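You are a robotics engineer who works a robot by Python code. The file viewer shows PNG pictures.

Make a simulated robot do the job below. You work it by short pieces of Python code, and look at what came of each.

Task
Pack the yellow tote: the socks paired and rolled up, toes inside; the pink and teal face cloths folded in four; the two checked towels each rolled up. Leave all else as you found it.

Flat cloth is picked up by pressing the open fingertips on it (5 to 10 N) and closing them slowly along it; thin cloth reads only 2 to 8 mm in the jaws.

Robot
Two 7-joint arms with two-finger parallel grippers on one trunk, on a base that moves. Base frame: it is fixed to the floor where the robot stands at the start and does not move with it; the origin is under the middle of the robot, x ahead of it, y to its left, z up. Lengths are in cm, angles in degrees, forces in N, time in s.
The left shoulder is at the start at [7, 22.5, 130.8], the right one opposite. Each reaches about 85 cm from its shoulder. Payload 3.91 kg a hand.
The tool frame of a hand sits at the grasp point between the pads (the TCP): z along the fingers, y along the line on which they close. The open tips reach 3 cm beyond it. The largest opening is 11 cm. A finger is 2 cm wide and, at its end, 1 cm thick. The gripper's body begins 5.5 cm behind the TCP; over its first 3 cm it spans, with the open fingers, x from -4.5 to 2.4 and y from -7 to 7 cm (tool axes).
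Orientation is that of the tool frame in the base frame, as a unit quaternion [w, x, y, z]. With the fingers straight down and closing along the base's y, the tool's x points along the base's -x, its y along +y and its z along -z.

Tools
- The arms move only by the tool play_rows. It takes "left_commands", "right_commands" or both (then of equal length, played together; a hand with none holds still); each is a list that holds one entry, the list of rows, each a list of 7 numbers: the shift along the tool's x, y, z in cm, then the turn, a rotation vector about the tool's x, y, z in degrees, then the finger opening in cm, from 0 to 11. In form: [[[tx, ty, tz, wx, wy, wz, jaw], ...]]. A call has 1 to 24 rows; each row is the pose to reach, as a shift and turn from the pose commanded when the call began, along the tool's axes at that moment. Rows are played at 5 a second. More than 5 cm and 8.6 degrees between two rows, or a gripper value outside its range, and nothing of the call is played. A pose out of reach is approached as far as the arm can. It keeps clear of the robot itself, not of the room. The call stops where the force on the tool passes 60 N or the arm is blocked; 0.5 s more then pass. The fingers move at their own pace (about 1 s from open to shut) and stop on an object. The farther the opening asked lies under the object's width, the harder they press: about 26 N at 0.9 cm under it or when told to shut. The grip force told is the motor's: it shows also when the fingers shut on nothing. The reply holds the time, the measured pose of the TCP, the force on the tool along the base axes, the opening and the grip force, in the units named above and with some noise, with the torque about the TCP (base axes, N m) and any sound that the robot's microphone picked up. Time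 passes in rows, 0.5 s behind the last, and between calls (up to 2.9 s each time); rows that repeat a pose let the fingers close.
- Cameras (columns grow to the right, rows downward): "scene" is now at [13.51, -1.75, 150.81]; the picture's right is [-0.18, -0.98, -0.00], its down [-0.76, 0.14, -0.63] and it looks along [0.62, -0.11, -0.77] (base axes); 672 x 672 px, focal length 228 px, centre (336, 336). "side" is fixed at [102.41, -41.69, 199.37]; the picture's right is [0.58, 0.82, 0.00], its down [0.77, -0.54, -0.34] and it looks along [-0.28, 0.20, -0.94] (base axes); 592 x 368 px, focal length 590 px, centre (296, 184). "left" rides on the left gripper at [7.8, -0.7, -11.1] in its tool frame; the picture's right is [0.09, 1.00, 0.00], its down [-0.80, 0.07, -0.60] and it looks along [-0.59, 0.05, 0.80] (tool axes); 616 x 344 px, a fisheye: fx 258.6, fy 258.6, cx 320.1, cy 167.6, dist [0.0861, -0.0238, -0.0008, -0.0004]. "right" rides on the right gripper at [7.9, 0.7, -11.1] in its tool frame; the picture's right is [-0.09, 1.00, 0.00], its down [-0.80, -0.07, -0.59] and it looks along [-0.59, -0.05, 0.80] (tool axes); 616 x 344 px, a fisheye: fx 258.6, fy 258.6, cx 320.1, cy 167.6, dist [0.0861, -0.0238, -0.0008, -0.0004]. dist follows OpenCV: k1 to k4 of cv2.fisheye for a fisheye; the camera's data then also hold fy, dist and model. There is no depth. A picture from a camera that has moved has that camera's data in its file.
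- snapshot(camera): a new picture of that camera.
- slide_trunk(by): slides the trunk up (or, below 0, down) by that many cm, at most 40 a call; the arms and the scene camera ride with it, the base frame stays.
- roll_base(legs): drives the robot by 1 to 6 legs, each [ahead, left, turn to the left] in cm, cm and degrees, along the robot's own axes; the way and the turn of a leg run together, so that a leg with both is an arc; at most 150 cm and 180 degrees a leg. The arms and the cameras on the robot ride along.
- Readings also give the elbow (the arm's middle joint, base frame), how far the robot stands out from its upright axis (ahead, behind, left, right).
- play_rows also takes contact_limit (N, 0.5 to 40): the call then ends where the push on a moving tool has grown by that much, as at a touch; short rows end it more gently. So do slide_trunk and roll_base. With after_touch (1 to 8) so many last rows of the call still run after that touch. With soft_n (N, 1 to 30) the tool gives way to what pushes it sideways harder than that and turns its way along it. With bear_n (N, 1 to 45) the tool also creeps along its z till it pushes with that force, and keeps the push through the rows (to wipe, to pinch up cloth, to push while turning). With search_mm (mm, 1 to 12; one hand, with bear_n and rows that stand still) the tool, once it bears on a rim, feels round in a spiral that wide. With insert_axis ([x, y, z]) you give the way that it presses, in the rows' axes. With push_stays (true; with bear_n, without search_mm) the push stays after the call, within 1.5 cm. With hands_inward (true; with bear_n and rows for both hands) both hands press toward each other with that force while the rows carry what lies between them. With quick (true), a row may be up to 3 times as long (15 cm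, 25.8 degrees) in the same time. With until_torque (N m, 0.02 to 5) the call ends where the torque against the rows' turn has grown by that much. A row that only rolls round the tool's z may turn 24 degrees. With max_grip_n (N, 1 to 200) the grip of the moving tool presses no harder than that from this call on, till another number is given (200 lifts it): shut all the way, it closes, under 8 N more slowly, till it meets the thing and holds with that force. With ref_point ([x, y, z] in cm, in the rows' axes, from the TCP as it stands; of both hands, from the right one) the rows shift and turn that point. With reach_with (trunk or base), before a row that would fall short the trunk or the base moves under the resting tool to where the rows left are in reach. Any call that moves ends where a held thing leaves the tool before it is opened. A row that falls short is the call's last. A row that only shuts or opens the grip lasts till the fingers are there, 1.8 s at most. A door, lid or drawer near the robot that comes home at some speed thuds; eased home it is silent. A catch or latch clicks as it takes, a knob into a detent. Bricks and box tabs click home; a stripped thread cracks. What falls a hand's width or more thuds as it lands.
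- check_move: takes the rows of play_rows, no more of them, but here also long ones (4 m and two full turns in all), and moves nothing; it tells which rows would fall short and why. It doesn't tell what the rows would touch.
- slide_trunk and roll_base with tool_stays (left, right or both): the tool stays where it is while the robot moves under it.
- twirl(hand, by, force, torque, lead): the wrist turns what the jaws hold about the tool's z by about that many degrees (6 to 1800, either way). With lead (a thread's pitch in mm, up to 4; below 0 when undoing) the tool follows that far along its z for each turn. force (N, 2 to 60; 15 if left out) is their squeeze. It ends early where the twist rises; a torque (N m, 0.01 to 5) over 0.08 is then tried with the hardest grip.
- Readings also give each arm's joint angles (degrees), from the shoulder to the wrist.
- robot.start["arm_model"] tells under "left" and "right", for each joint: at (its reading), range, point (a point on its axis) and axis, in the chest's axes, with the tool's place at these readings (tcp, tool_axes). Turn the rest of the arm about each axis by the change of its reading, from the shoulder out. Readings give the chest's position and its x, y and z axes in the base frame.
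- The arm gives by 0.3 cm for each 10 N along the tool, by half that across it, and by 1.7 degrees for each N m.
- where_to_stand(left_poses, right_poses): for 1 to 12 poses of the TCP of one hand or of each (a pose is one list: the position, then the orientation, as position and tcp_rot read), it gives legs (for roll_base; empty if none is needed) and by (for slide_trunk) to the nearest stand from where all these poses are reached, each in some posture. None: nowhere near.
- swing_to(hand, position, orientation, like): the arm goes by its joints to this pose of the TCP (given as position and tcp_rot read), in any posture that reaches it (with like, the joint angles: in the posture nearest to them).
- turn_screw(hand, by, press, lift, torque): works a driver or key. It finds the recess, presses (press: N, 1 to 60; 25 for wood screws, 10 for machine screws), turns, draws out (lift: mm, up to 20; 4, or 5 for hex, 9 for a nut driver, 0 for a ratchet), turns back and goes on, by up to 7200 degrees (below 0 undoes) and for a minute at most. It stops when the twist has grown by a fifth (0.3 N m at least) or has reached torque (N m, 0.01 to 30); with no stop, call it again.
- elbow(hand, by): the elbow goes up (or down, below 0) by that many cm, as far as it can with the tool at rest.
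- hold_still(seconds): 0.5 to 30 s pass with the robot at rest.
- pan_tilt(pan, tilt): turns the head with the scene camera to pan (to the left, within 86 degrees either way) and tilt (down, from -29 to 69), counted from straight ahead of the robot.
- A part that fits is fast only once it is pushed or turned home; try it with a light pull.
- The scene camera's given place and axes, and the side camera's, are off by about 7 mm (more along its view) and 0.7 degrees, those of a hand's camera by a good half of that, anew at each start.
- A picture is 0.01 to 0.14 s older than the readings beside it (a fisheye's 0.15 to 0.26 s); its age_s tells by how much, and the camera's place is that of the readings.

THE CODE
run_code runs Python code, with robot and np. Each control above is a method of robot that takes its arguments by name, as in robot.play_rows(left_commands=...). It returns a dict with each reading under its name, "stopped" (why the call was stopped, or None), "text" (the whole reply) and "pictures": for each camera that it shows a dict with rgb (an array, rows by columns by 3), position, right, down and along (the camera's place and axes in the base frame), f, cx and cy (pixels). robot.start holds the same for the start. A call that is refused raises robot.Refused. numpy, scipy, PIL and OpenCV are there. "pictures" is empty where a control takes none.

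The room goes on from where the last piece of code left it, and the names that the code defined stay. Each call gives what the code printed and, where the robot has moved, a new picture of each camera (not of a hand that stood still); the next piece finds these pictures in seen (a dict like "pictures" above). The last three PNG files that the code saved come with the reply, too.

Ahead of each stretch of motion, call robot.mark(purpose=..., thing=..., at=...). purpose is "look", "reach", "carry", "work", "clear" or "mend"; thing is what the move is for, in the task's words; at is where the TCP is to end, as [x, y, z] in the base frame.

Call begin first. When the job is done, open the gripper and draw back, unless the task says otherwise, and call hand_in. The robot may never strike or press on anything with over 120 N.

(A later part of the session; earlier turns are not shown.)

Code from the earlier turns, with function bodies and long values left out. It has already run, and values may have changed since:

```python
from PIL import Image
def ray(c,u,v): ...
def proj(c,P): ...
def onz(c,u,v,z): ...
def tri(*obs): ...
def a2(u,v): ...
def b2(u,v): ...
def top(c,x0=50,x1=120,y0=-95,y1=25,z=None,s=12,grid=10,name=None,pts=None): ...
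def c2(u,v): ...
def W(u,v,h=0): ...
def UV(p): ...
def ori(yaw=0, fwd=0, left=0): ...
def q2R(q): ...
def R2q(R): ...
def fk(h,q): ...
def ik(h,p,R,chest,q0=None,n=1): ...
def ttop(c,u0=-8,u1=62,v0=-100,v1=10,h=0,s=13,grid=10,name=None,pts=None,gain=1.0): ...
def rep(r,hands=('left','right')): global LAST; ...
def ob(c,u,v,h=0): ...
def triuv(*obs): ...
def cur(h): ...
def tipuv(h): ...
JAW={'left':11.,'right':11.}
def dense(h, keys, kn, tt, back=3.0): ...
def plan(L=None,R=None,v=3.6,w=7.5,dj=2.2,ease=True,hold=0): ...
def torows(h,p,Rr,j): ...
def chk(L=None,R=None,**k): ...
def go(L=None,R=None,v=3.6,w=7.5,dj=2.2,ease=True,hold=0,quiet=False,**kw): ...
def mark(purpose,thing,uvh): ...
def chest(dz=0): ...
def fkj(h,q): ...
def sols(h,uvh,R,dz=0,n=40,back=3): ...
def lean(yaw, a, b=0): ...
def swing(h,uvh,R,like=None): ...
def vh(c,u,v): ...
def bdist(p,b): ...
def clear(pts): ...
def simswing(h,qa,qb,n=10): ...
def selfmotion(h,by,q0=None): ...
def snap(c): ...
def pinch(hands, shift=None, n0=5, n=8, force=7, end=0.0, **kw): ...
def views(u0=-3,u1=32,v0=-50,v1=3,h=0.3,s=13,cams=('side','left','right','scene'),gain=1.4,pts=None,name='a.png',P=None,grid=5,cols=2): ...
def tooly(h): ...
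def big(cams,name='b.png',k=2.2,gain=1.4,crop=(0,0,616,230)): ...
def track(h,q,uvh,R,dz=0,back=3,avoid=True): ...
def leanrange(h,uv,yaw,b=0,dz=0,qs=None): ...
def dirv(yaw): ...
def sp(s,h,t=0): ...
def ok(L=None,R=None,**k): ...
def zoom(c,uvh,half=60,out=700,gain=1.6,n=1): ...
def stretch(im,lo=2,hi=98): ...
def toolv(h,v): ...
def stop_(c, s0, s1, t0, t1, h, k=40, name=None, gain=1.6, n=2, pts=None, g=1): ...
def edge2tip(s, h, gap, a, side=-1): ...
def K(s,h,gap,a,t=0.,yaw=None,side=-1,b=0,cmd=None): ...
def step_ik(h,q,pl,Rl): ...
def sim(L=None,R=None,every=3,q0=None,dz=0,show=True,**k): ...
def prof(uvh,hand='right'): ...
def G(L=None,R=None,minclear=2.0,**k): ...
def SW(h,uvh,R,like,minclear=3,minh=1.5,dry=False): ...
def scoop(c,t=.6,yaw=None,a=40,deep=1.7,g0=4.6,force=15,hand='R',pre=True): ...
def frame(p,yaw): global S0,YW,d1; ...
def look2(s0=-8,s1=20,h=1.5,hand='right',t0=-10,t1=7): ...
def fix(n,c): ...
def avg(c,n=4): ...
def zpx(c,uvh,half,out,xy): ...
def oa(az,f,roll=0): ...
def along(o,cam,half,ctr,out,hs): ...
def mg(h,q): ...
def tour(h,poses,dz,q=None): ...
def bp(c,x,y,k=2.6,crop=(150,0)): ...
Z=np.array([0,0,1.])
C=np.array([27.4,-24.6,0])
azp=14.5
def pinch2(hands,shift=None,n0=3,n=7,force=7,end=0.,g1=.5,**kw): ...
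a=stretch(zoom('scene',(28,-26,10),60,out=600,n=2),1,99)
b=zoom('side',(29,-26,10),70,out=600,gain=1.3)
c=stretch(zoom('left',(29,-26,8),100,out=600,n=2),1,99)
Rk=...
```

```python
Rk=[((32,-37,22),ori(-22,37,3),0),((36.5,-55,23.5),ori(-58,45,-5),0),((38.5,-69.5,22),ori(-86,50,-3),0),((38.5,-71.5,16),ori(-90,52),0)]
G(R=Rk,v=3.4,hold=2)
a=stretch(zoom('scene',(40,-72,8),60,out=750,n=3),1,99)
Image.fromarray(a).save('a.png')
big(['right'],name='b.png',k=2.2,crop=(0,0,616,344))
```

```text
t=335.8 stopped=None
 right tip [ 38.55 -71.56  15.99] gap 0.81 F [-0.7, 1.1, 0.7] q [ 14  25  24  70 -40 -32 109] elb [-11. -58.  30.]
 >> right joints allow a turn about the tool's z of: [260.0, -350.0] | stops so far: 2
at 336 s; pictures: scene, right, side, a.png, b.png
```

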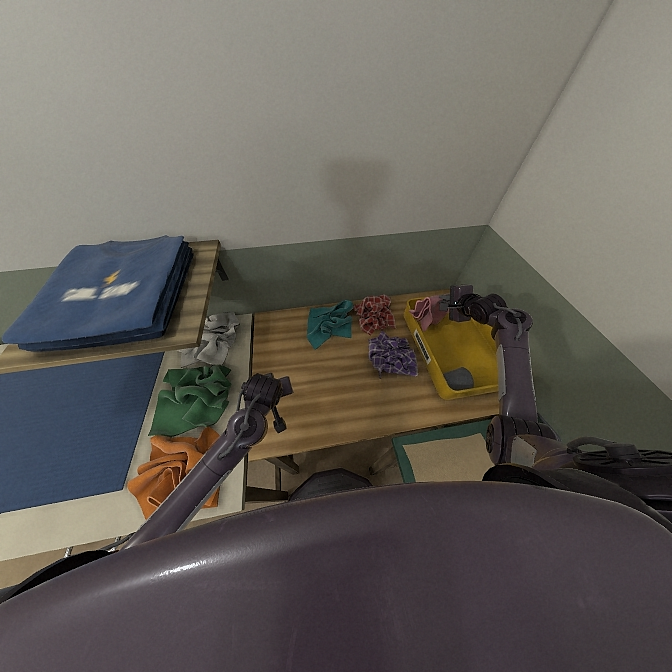

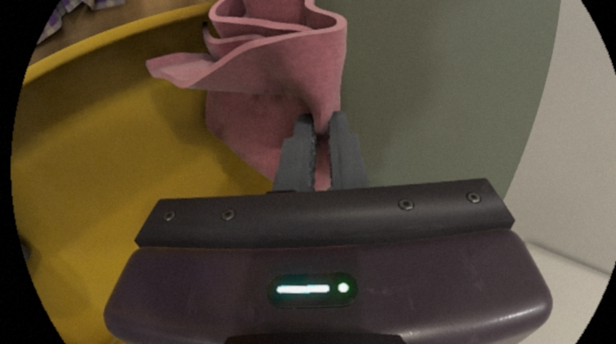

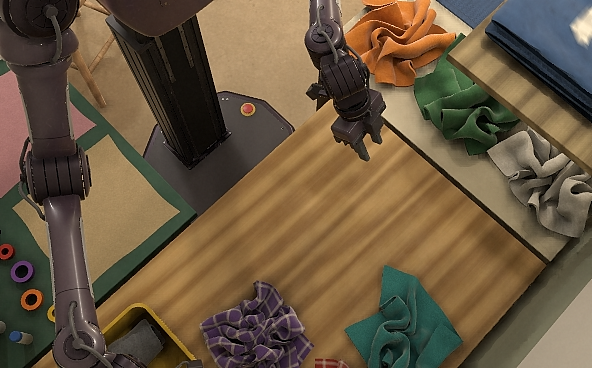

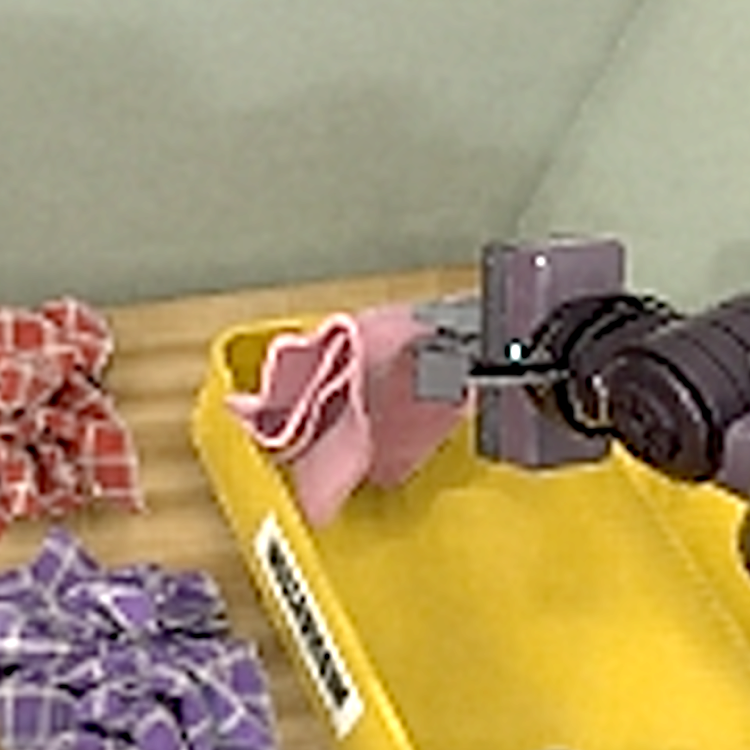

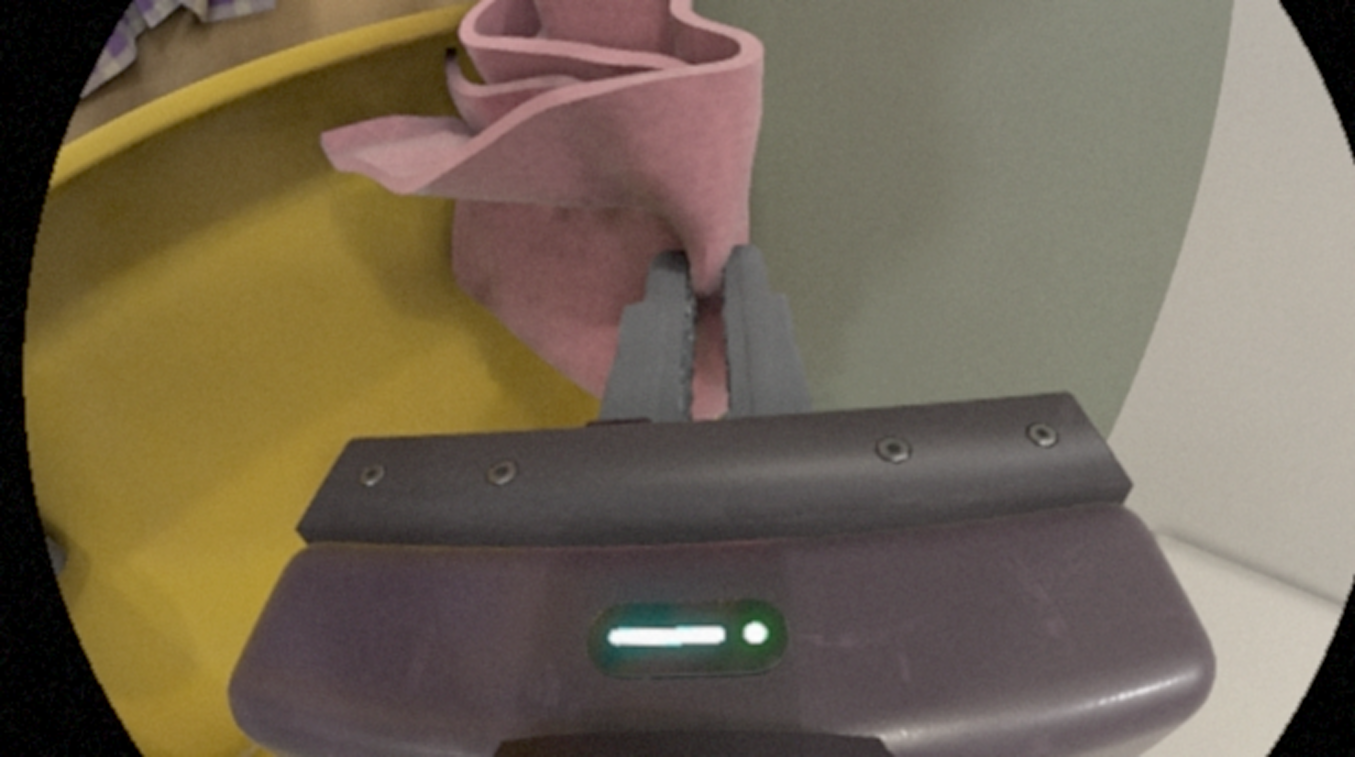

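```python
Rk=[((42,-72.2,15),ori(-90,54),0),((40.8,-72.2,11.5),ori(-90,54),0),((35.5,-72.2,6.8),ori(-90,50),0)]
G(R=Rk,v=1.8,hold=1)
a=stretch(zoom('scene',(40,-72,4),50,out=750,n=3),1,99)
Image.fromarray(a).save('a.png')
big(['right'],name='b.png',k=2.2,crop=(0,0,616,260))
```

```text
t=338.7 stopped=None
 right tip [ 35.5  -72.12   6.79] gap 0.81 F [-1.1, 0.9, -0.7] q [ 11  25  21  60 -35 -22 103] elb [-13. -58.  30.]
 >> right joints allow a turn about the tool's z of: [260.0, -360.0] | stops so far: 2
at 339 s; pictures: scene, right, side, a.png, b.png
```

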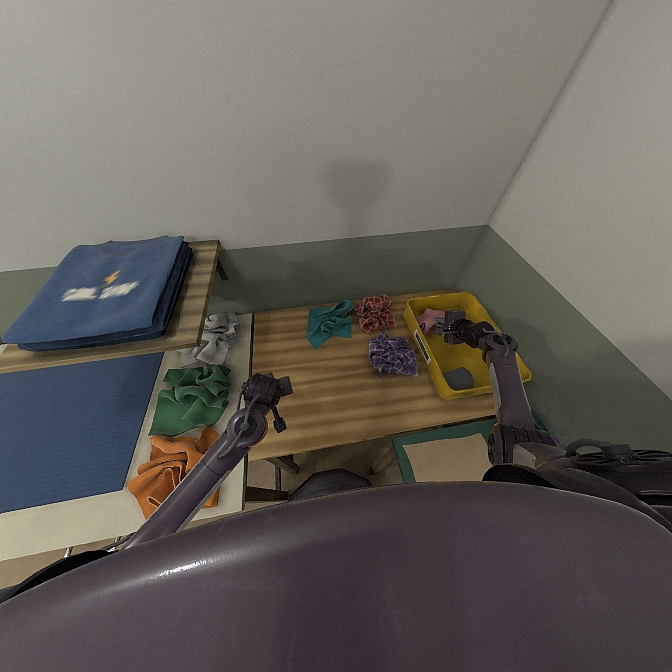

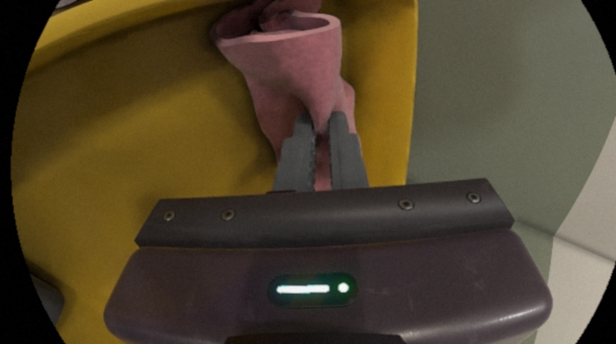

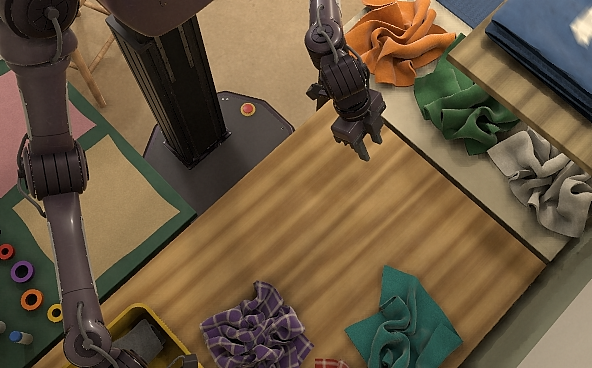

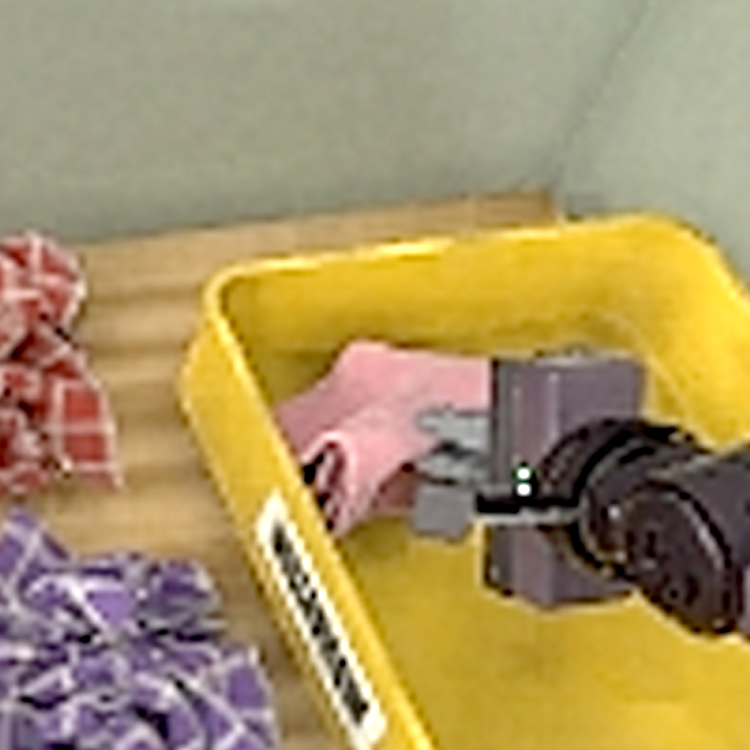

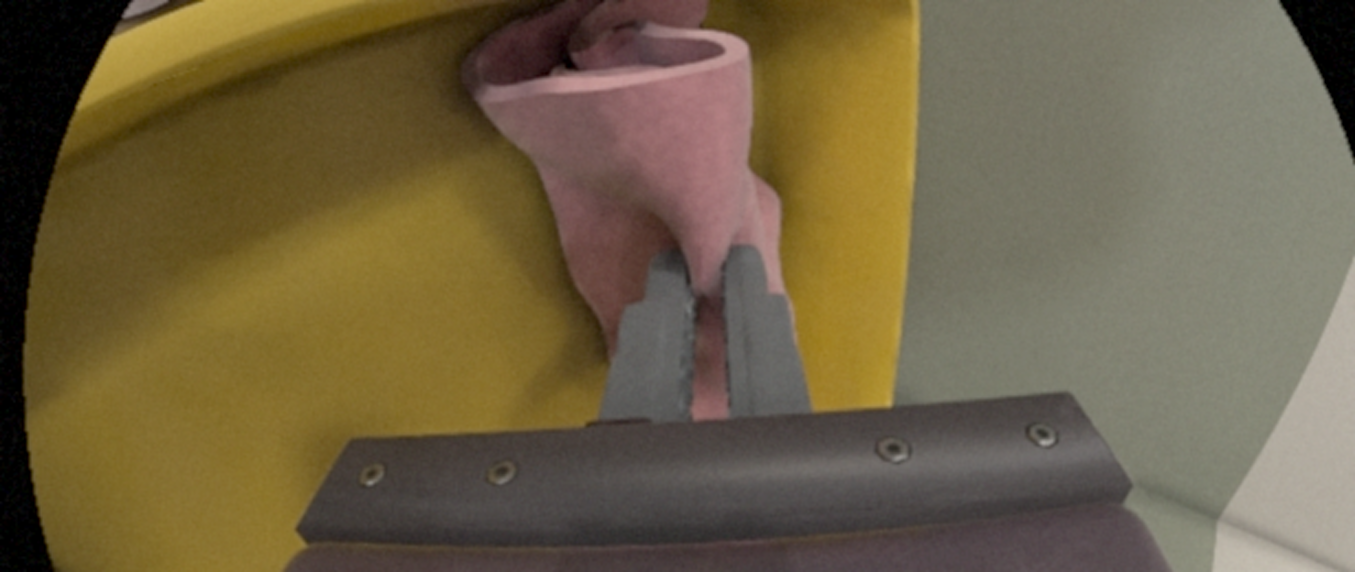

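```python
Rk=[((32.6,-72.5,3.8),ori(-90,47),0),((31.4,-72.6,2.4),ori(-90,45),0)]
o=sim(None,Rk,every=5)
G(R=Rk,v=1.6,hold=1,minclear=0)
a=stretch(zoom('scene',(38,-72,2),45,out=750,n=3),1,99)
Image.fromarray(a).save('a.png')
big(['right'],name='b.png',k=2.2,crop=(0,0,616,260))
```

```text
r 0 err 0.0 [ 11  25  21  58 -35 -21 102] elb [-13. -58.  30.] (3.9, 'tote', 4)
r 2 err 0.0 [  8  25  21  57 -35 -22 102] elb [-14. -58.  30.] (1.5, 'tote', 4)
right worst (1.5, 'tote', 4)
t=340.3 stopped=None
 right tip [ 31.4  -72.59   2.47] gap 0.81 F [-0.3, 0.3, 1.1] q [  7  25  22  59 -35 -22 102] elb [-14. -58.  29.]
 >> right joints allow a turn about the tool's z of: [260.0, -360.0] | stops so far: 2
at 340 s; pictures: scene, right, side, a.png, b.png
```

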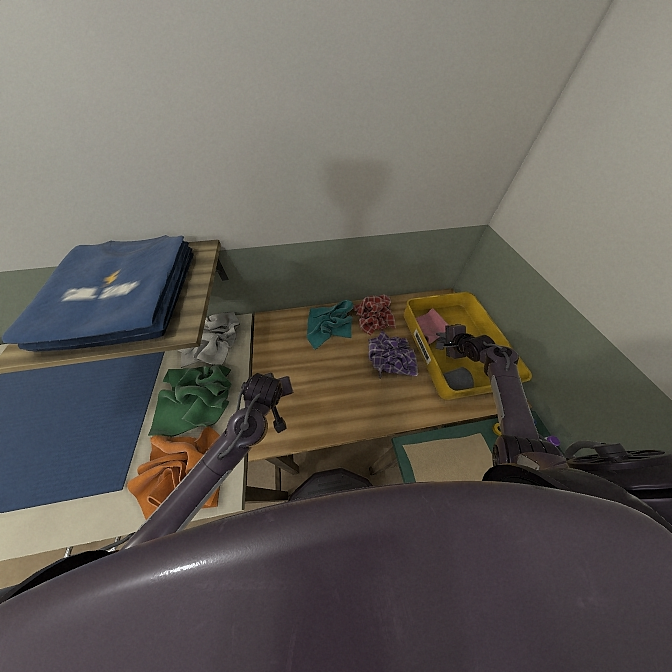

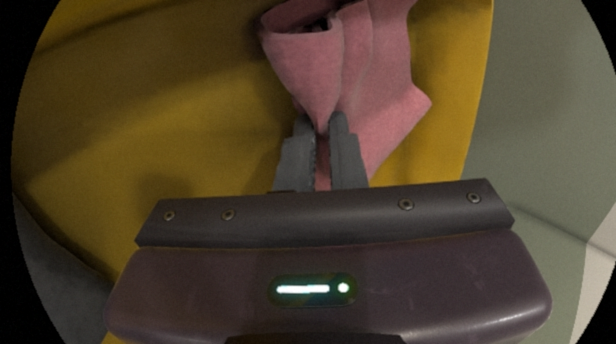

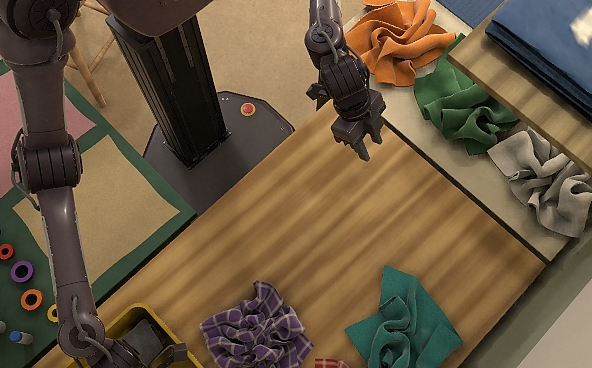

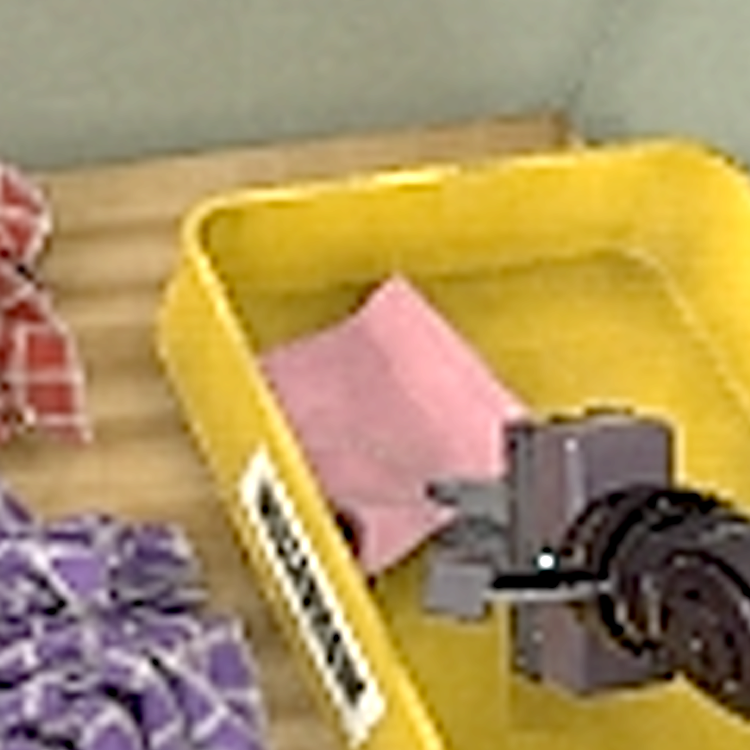

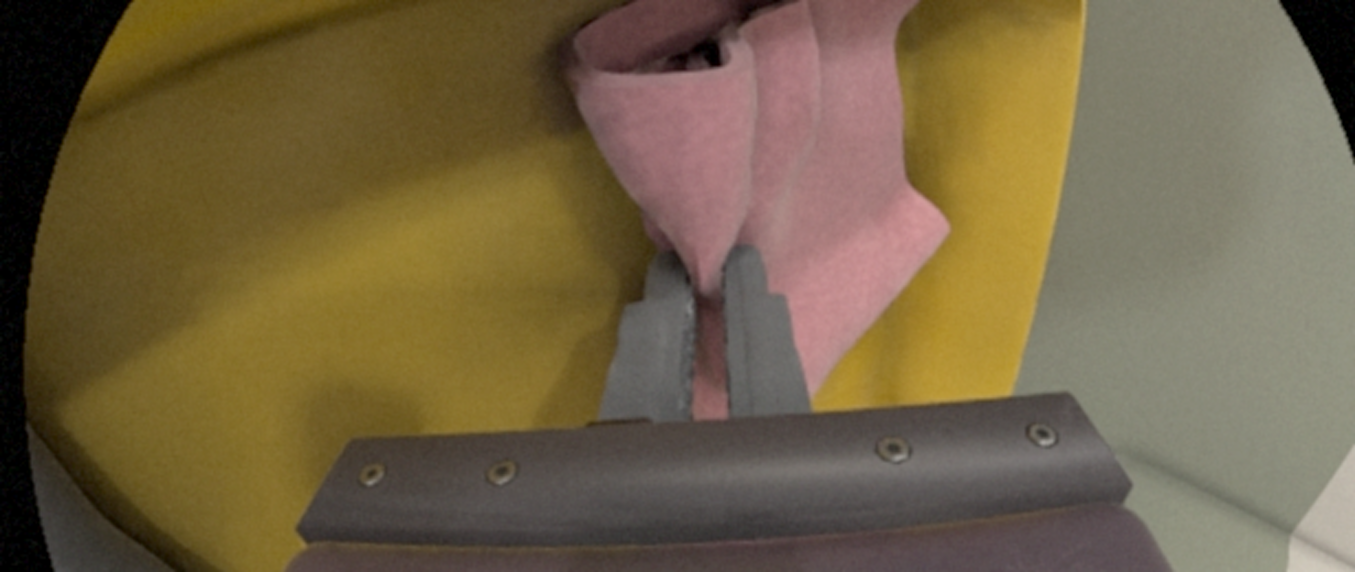

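```python
views(24,50,-90,-60,2.0,s=26,cams=('scene','right'),P={'scene':avg('scene',6),'right':avg('right',2)},gain=1.3)
cc=avg('scene',1);cr=snap('right')
o1=zpx('scene',(38,-72,2),45,750,(397,272));print(triuv(o1,(cr,950/2.2,230/2.2)))
```

```text
(array([ 41.53, -73.37,   5.38]), [0.07, 0.07])
at 340 s; pictures: a.png
```

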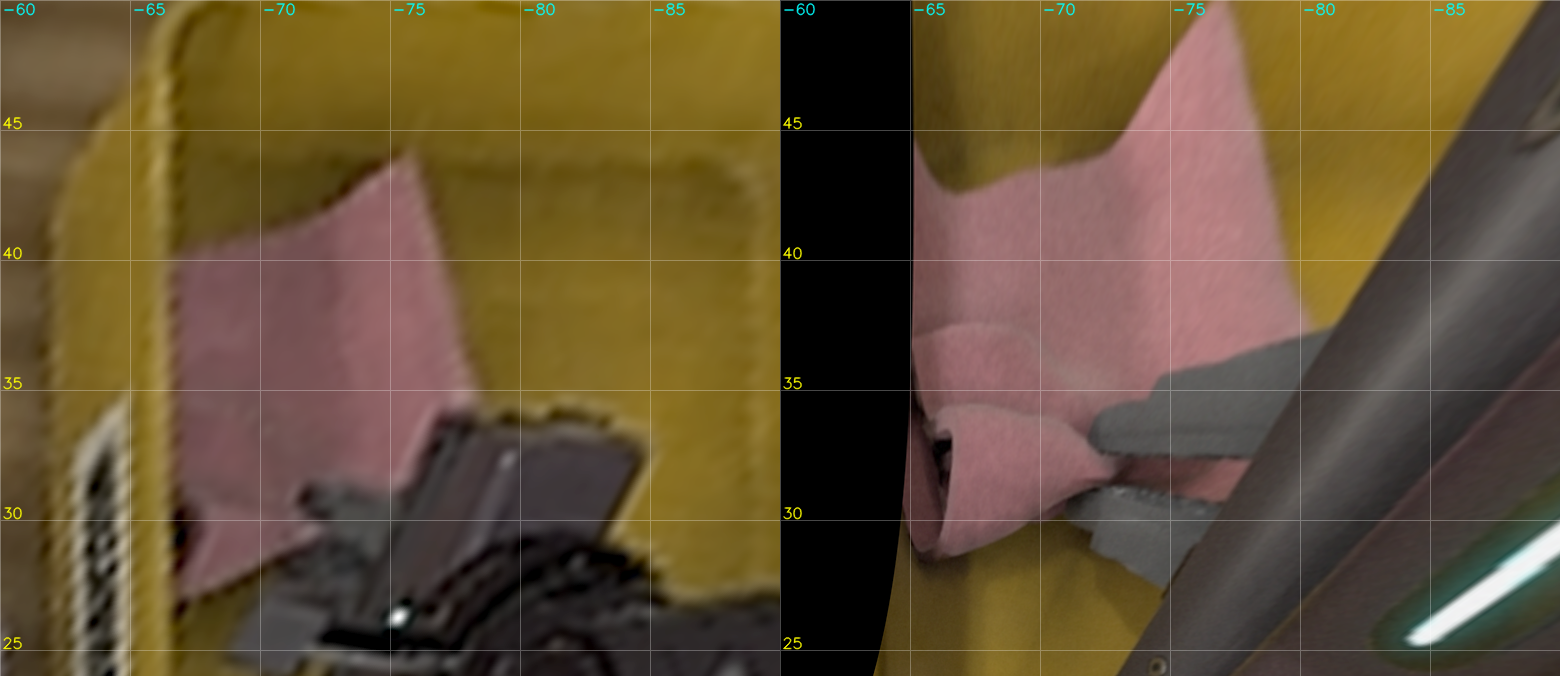

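```python
G(R=[((31.2,-73.8,2.2),ori(-99,42,-4),0)],v=1.2,w=4,minclear=0,quiet=True)
mark('clear','pink face cloth',(28,-73,14))
y=toolv('right',[0,1,0]);z=toolv('right',[0,0,1]);p=tipuv('right')
G(R=[(p+.9*y,None,3.0)],dj=1.5,hold=1,minclear=0,quiet=True)
G(R=[(p+.9*y-2.5*z+[0,0,.8],None,3.0),((31,-73.8,9),ori(-95,25),3.0),((36,-74,13),ori(-90,20),3.0)],v=3,minclear=0)
views(24,50,-90,-60,2.0,s=26,cams=('scene','right'),P={'scene':avg('scene',6),'right':avg('right',2)},gain=1.3)
big(['right'],name='b.png',k=2.2,crop=(0,0,616,260))
```

```text
t=345.2 stopped=None
 right tip [ 36.07 -73.94  12.88] gap 2.99 F [0.3, 0.0, -1.6] q [ 38  31  17  45 -53 -62 113] elb [ -3. -61.  37.]
 >> right joints allow a turn about the tool's z of: [250.0, -360.0] | stops so far: 2
at 345 s; pictures: scene, right, side, a.png, b.png
```

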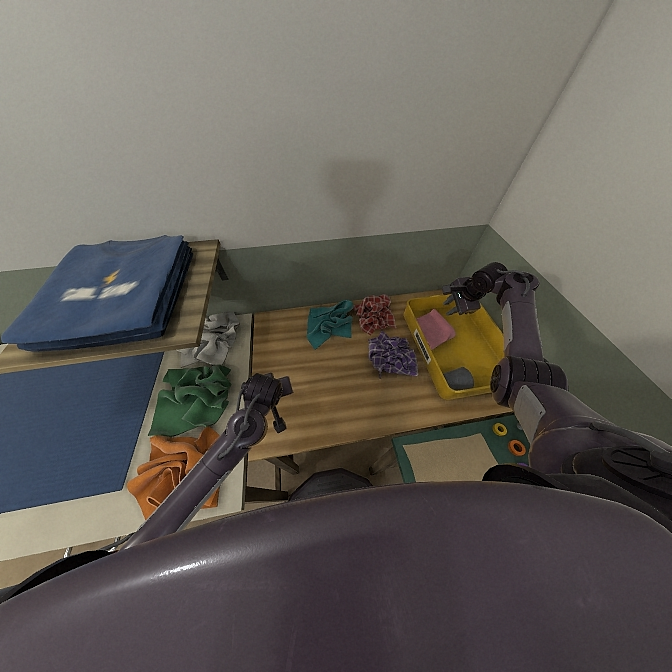

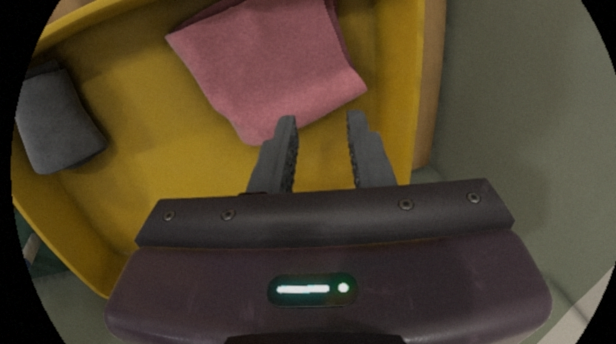

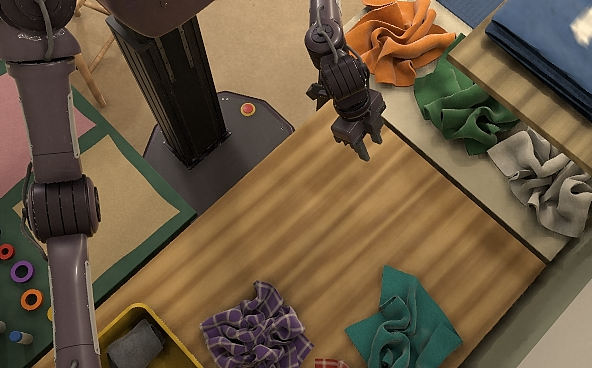

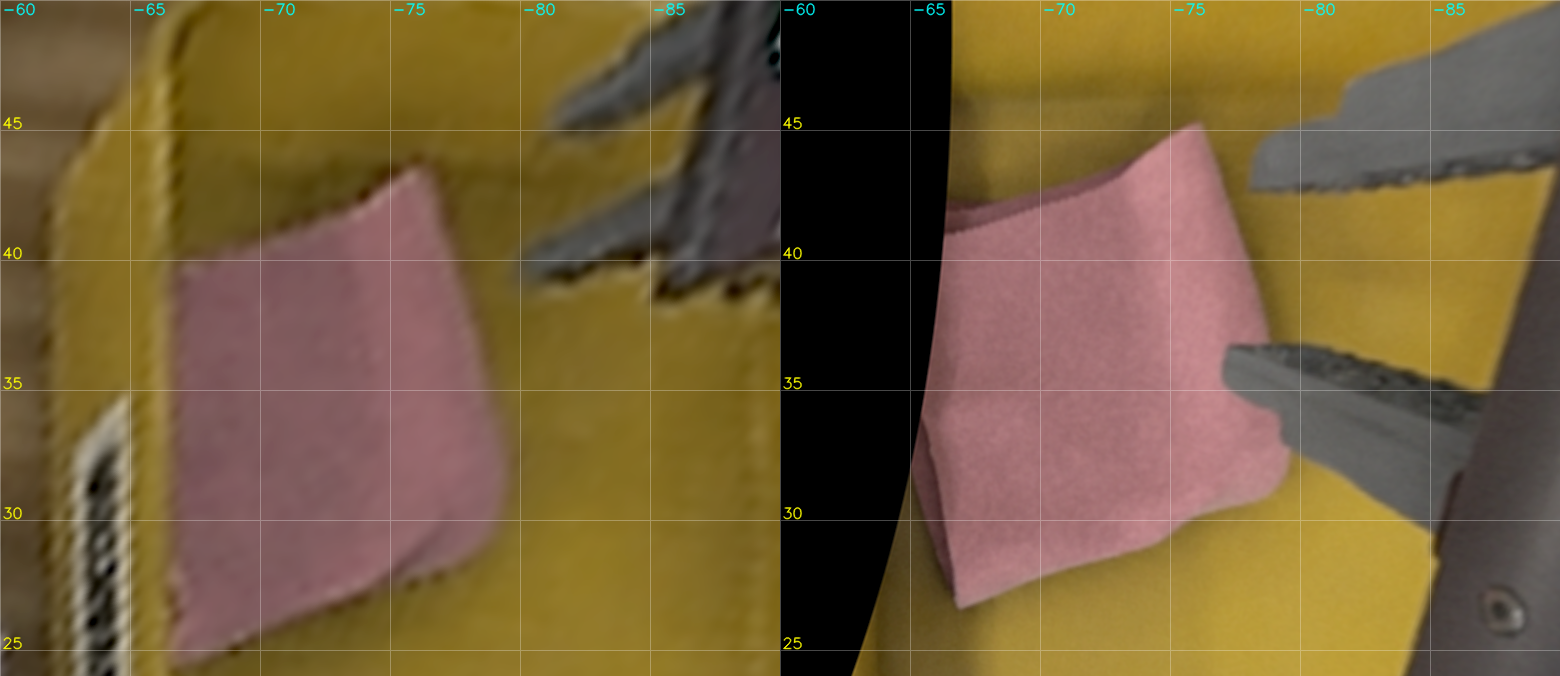

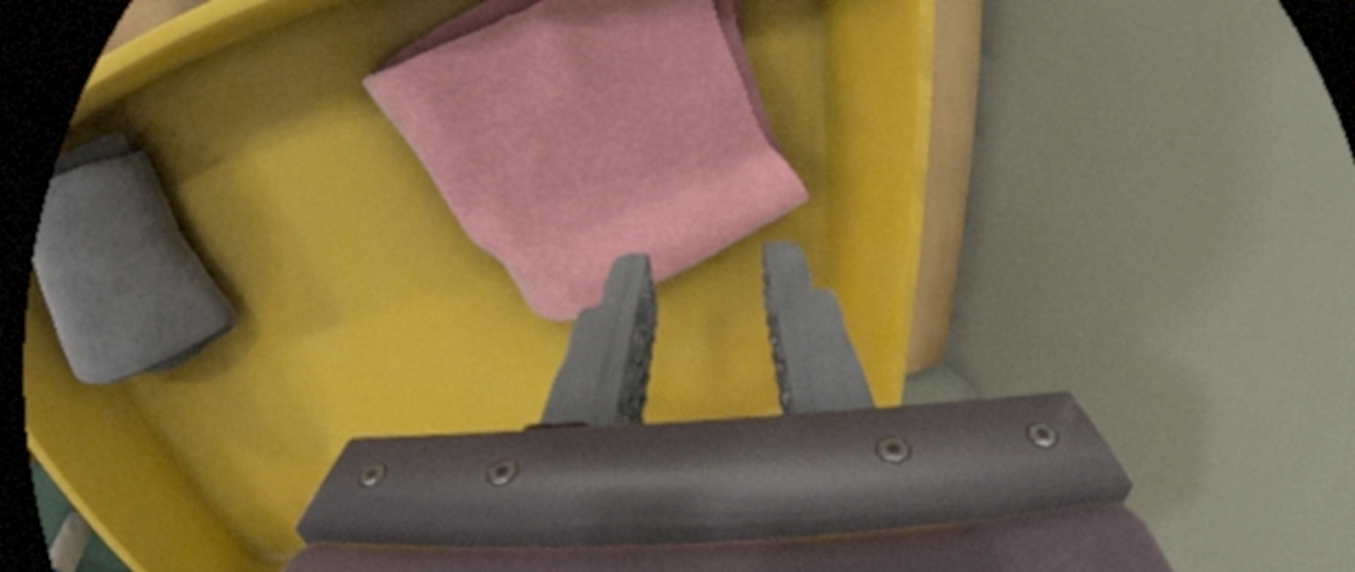

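```python
Rk=[((28,-72.5,10),ori(-45,22),5),((23.5,-71.6,4.5),ori(-6,23),7),((23.6,-71.5,1.4),ori(0,23),7)]
print(ok(None,Rk+[((30.2,-71.5,1.4),ori(0,26),7)]));o=sim(None,Rk+[((30.2,-71.5,1.4),ori(0,26),7)],every=2)
```

```text
15 rows: every row is in reach
r 0 err 0.0 [ 36  31  16  46 -55 -61 111] elb [ -3. -61.  37.] (10.5, 'Rwall', 3)
r 2 err 0.0 [ 28  33  16  55 -62 -57 106] elb [ -6. -62.  35.] (10.2, 'Rwall', 3)
r 4 err 0.0 [ 21  36  14  62 -65 -51  98] elb [ -9. -63.  34.] (10.2, 'Rshelf', 1)
r 6 err 0.0 [ 14  39  12  67 -65 -45  88] elb [-12. -64.  34.] (7.2, 'Rshelf', 1)
r 8 err 0.0 [  7  42  10  72 -62 -40  77] elb [-15. -65.  34.] (4.2, 'Rshelf', 1)
r 10 err 0.0 [  3  44   6  73 -57 -35  63] elb [-17. -66.  35.] (2.2, 'Rshelf', 1)
r 12 err 0.0 [  6  43  -2  65 -46 -29  46] elb [-15. -65.  34.] (3.6, 'Rshelf', 1)
r 14 err 0.0 [ 19  40  -7  52 -44 -29  40] elb [-10. -64.  34.] (3.6, 'tote', 4)
right worst (2.2, 'Rshelf', 1)
at 345 s; pictures: scene, side
```

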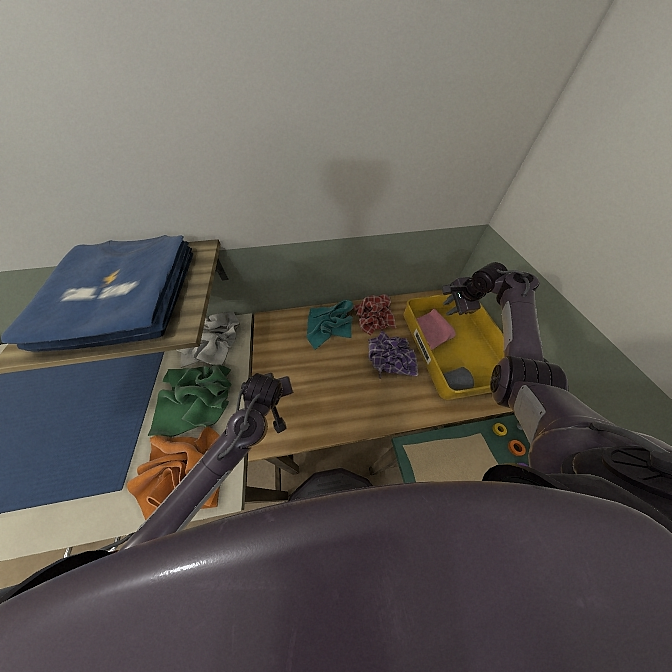

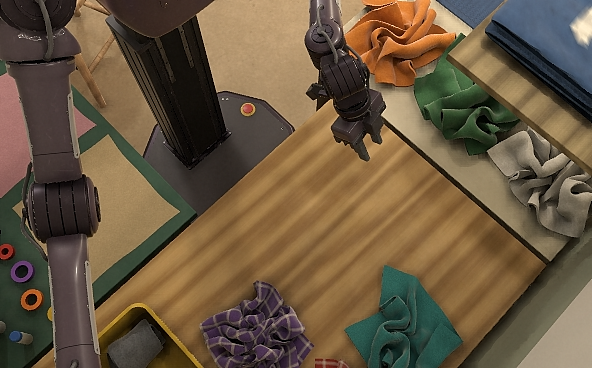

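```python
S=sols('right',(24.5,-71.5,8),ori(-3,20),n=40)
for x in sorted(S,key=lambda x:x[2][3][1])[::2]: print(round(x[0]),x[1].round().astype(int),x[2][3].round(),clear(x[2]))
```

```text
46 [  68   72 -101   78  -37   -3   99] [ -9. -73.  51.] (10.9, 'tote', 4)
41 [ 47  72 -73  77 -43  -7  93] [-11. -73.  49.] (9.8, 'Rboard', 0)
41 [ 46  72 -72  77 -43  -7  92] [-11. -73.  49.] (9.8, 'Rboard', 0)
14 [  90   69 -133   80  -28    2  109] [ -7. -72.  54.] (10.9, 'tote', 4)
27 [ 14  60 -19  74 -57 -22  74] [-14. -70.  41.] (4.9, 'Rshelf', 1)
18 [  9  37  15  71 -66 -47  51] [-14. -64.  33.] (5.6, 'Rshelf', 1)
0 [ 98  18 147  79  36  -2 172] [  9. -55.  58.] (10.9, 'tote', 4)
24 [ 18   1  47  81 -11 -80 -33] [ -9. -47.  28.] (10.9, 'tote', 4)
17 [  43   -6   63   72   63  -64 -118] [  1. -43.  34.] (10.9, 'tote', 4)
at 345 s; pictures: none, as the robot has not moved
```

```python
for like in ([18,1,47,81,-11,-80,-33],[12,14,37,78,-48,-72,12]):
    q=SW('right',(24.5,-71.5,8),ori(-3,20),like,dry=True)
    tour('right',[((23.8,-71.5,1.4),ori(0,22)),((30.2,-71.5,1.4),ori(0,26))],0,q=q)
```

```text
swing q [ 18.   1.  47.  81. -11. -80. -33.] err 0.00 (10.7, 'Rwall', 3) tips [[35.8, -73.8, 13.1], [36.7, -72.2, 13.1], [36.0, -71.5, 12.6], [33.7, -71.3, 11.6], [29.8, -71.4, 10.0], [24.5, -71.5, 8.0]]
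   r (23.8, -71.5, 1.4) e0.0 m 24 [ 16   1  50  72 -14 -68 -37] [-10. -47.  27.] (4.1, 'tote', 4)
   r (30.2, -71.5, 1.4) e0.0 m 28 [ 24   5  47  59 -11 -61 -36] [ -6. -49.  29.] (3.6, 'tote', 4)
swing q [ 14.  13.  43.  75. -52. -73.  12.] err 0.00 (10.7, 'Rwall', 3) tips [[35.8, -73.8, 13.1], [34.9, -72.1, 12.2], [33.4, -71.0, 11.2], [31.2, -70.7, 10.2], [28.2, -70.8, 9.1], [24.5, -71.5, 8.0]]
   r (23.8, -71.5, 1.4) e0.0 m 39 [  9  16  35  68 -43 -58   6] [-14. -55.  28.] (4.1, 'tote', 4)
   r (30.2, -71.5, 1.4) e0.0 m 42 [ 18  19  29  55 -35 -51   1] [ -9. -56.  30.] (3.6, 'tote', 4)
at 345 s; pictures: none, as the robot has not moved
```

```python
mark('mend','pink face cloth',(30.2,-71.5,1.4))
SW('right',(24.5,-71.5,8),ori(-3,20),[14,9,44,77,-40,-76,-2])
a=stretch(zoom('right',(33,-71,2),130,out=750,n=2),1,99)
Rk=[((23.8,-71.5,2.5),ori(0,22),7),((24.6,-71.5,1.4),ori(0,22),7),((30.0,-71.5,1.4),ori(0,26),7)]
o=sim(None,Rk,every=3,v=1.6)
G(R=Rk,v=1.6,minclear=3)
b=stretch(zoom('right',(35,-71,2),130,out=750,n=2),1,99)
Image.fromarray(np.hstack([a,b])).save('b.png')
views(24,50,-90,-60,2.0,s=26,cams=('scene','right'),P={'scene':avg('scene',6),'right':avg('right',2)},gain=1.3)
```

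```text
swing q [ 16.   8.  46.  78. -41. -77.  -2.] err 0.00 (10.7, 'Rwall', 3) tips [[35.8, -73.8, 13.1], [35.5, -71.9, 12.5], [34.3, -70.9, 11.7], [32.0, -70.6, 10.7], [28.8, -70.8, 9.4], [24.5, -71.5, 8.0]]
t=348.1 stopped=None
 right tip [ 24.47 -71.42   8.  ] gap 2.99 F [0.1, 0.9, 0.2] q [ 15   7  46  79 -41 -78  -2] elb [-11. -50.  28.]
 >> stops so far: 2
r 0 err 0.0 [ 15   8  45  77 -41 -75  -3] elb [-11. -50.  28.] (10.1, 'tote', 4)
r 3 err 0.0 [ 11  10  42  71 -37 -65  -6] elb [-13. -52.  27.] (5.4, 'tote', 4)
r 6 err 0.0 [ 16  14  37  61 -32 -59  -8] elb [-10. -53.  29.] (3.9, 'tote', 4)
r 8 err 0.0 [ 19  15  35  57 -29 -55  -9] elb [ -9. -54.  29.] (3.6, 'tote', 4)
right worst (3.6, 'tote', 4)
t=350.4 stopped=None
 right tip [ 30.02 -71.52   1.43] gap 6.81 F [0.1, 0.2, -0.2] q [ 18  14  36  58 -30 -56  -9] elb [ -9. -54.  29.]
 >> right joints allow a turn about the tool's z of: [340.0, -290.0] | stops so far: 2
at 350 s; pictures: scene, right, side, b.png, a.png
```

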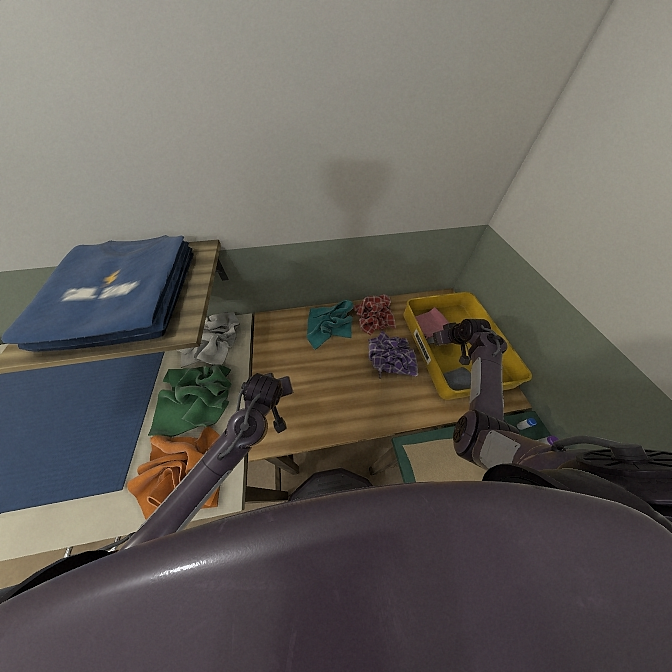

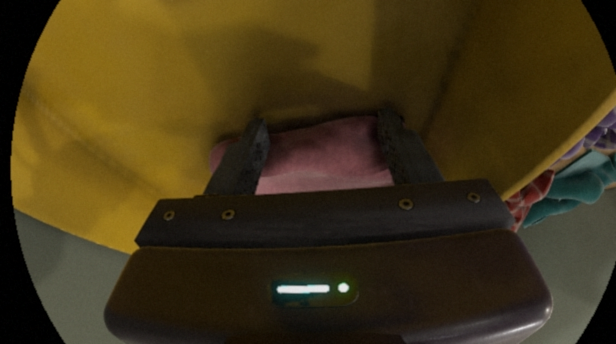

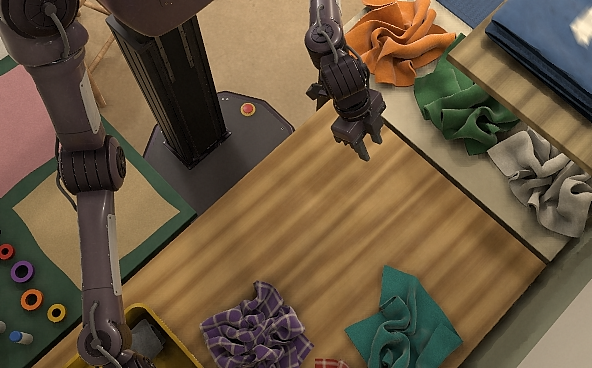

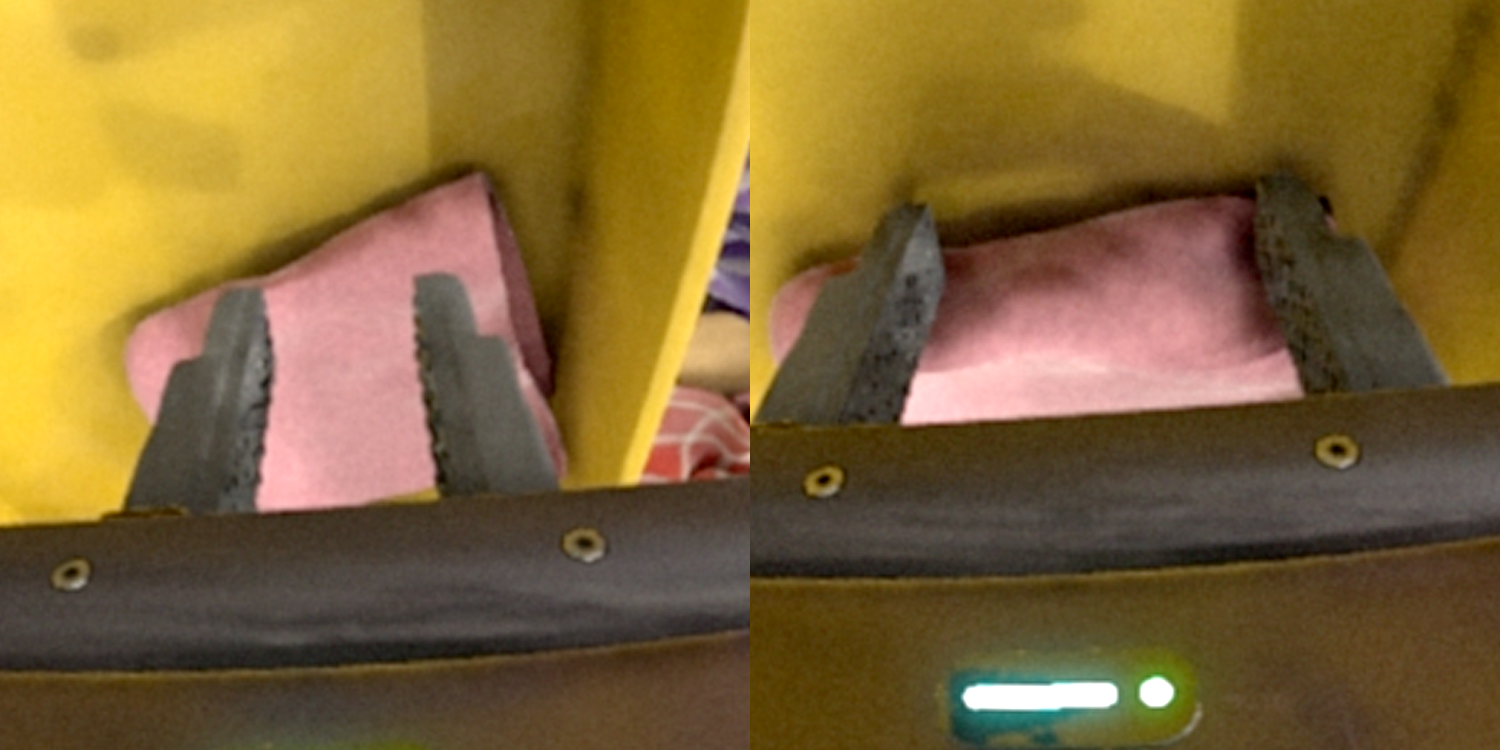

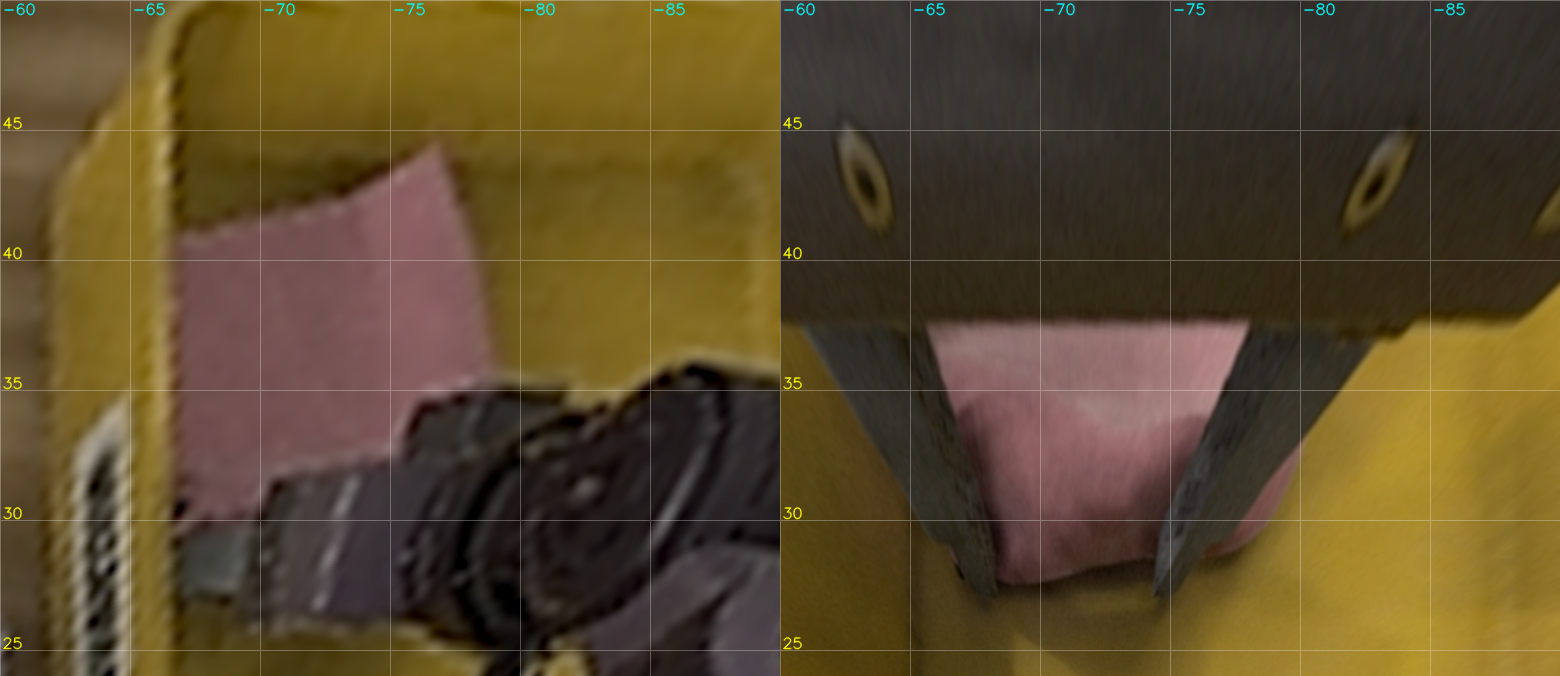

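```python
G(R=[((25.5,-71.5,1.5),ori(0,24),7),((25,-71.5,5),ori(0,22),7),((31,-71.5,10),ori(0,18),7)],v=2.2,minclear=3)
views(24,50,-90,-60,2.0,s=26,cams=('scene','right'),P={'scene':avg('scene',6),'right':avg('right',2)},gain=1.3)
big(['right'],name='b.png',k=2.2,crop=(0,0,616,260))
```

```text
t=352.5 stopped=None
 right tip [ 31.   -71.49   9.98] gap 6.81 F [-1.1, 0.1, 0.0] q [ 25  14  36  66 -36 -78  -2] elb [ -6. -54.  30.]
 >> right joints allow a turn about the tool's z of: [350.0, -250.0] | stops so far: 2
at 353 s; pictures: scene, right, side, a.png, b.png
```

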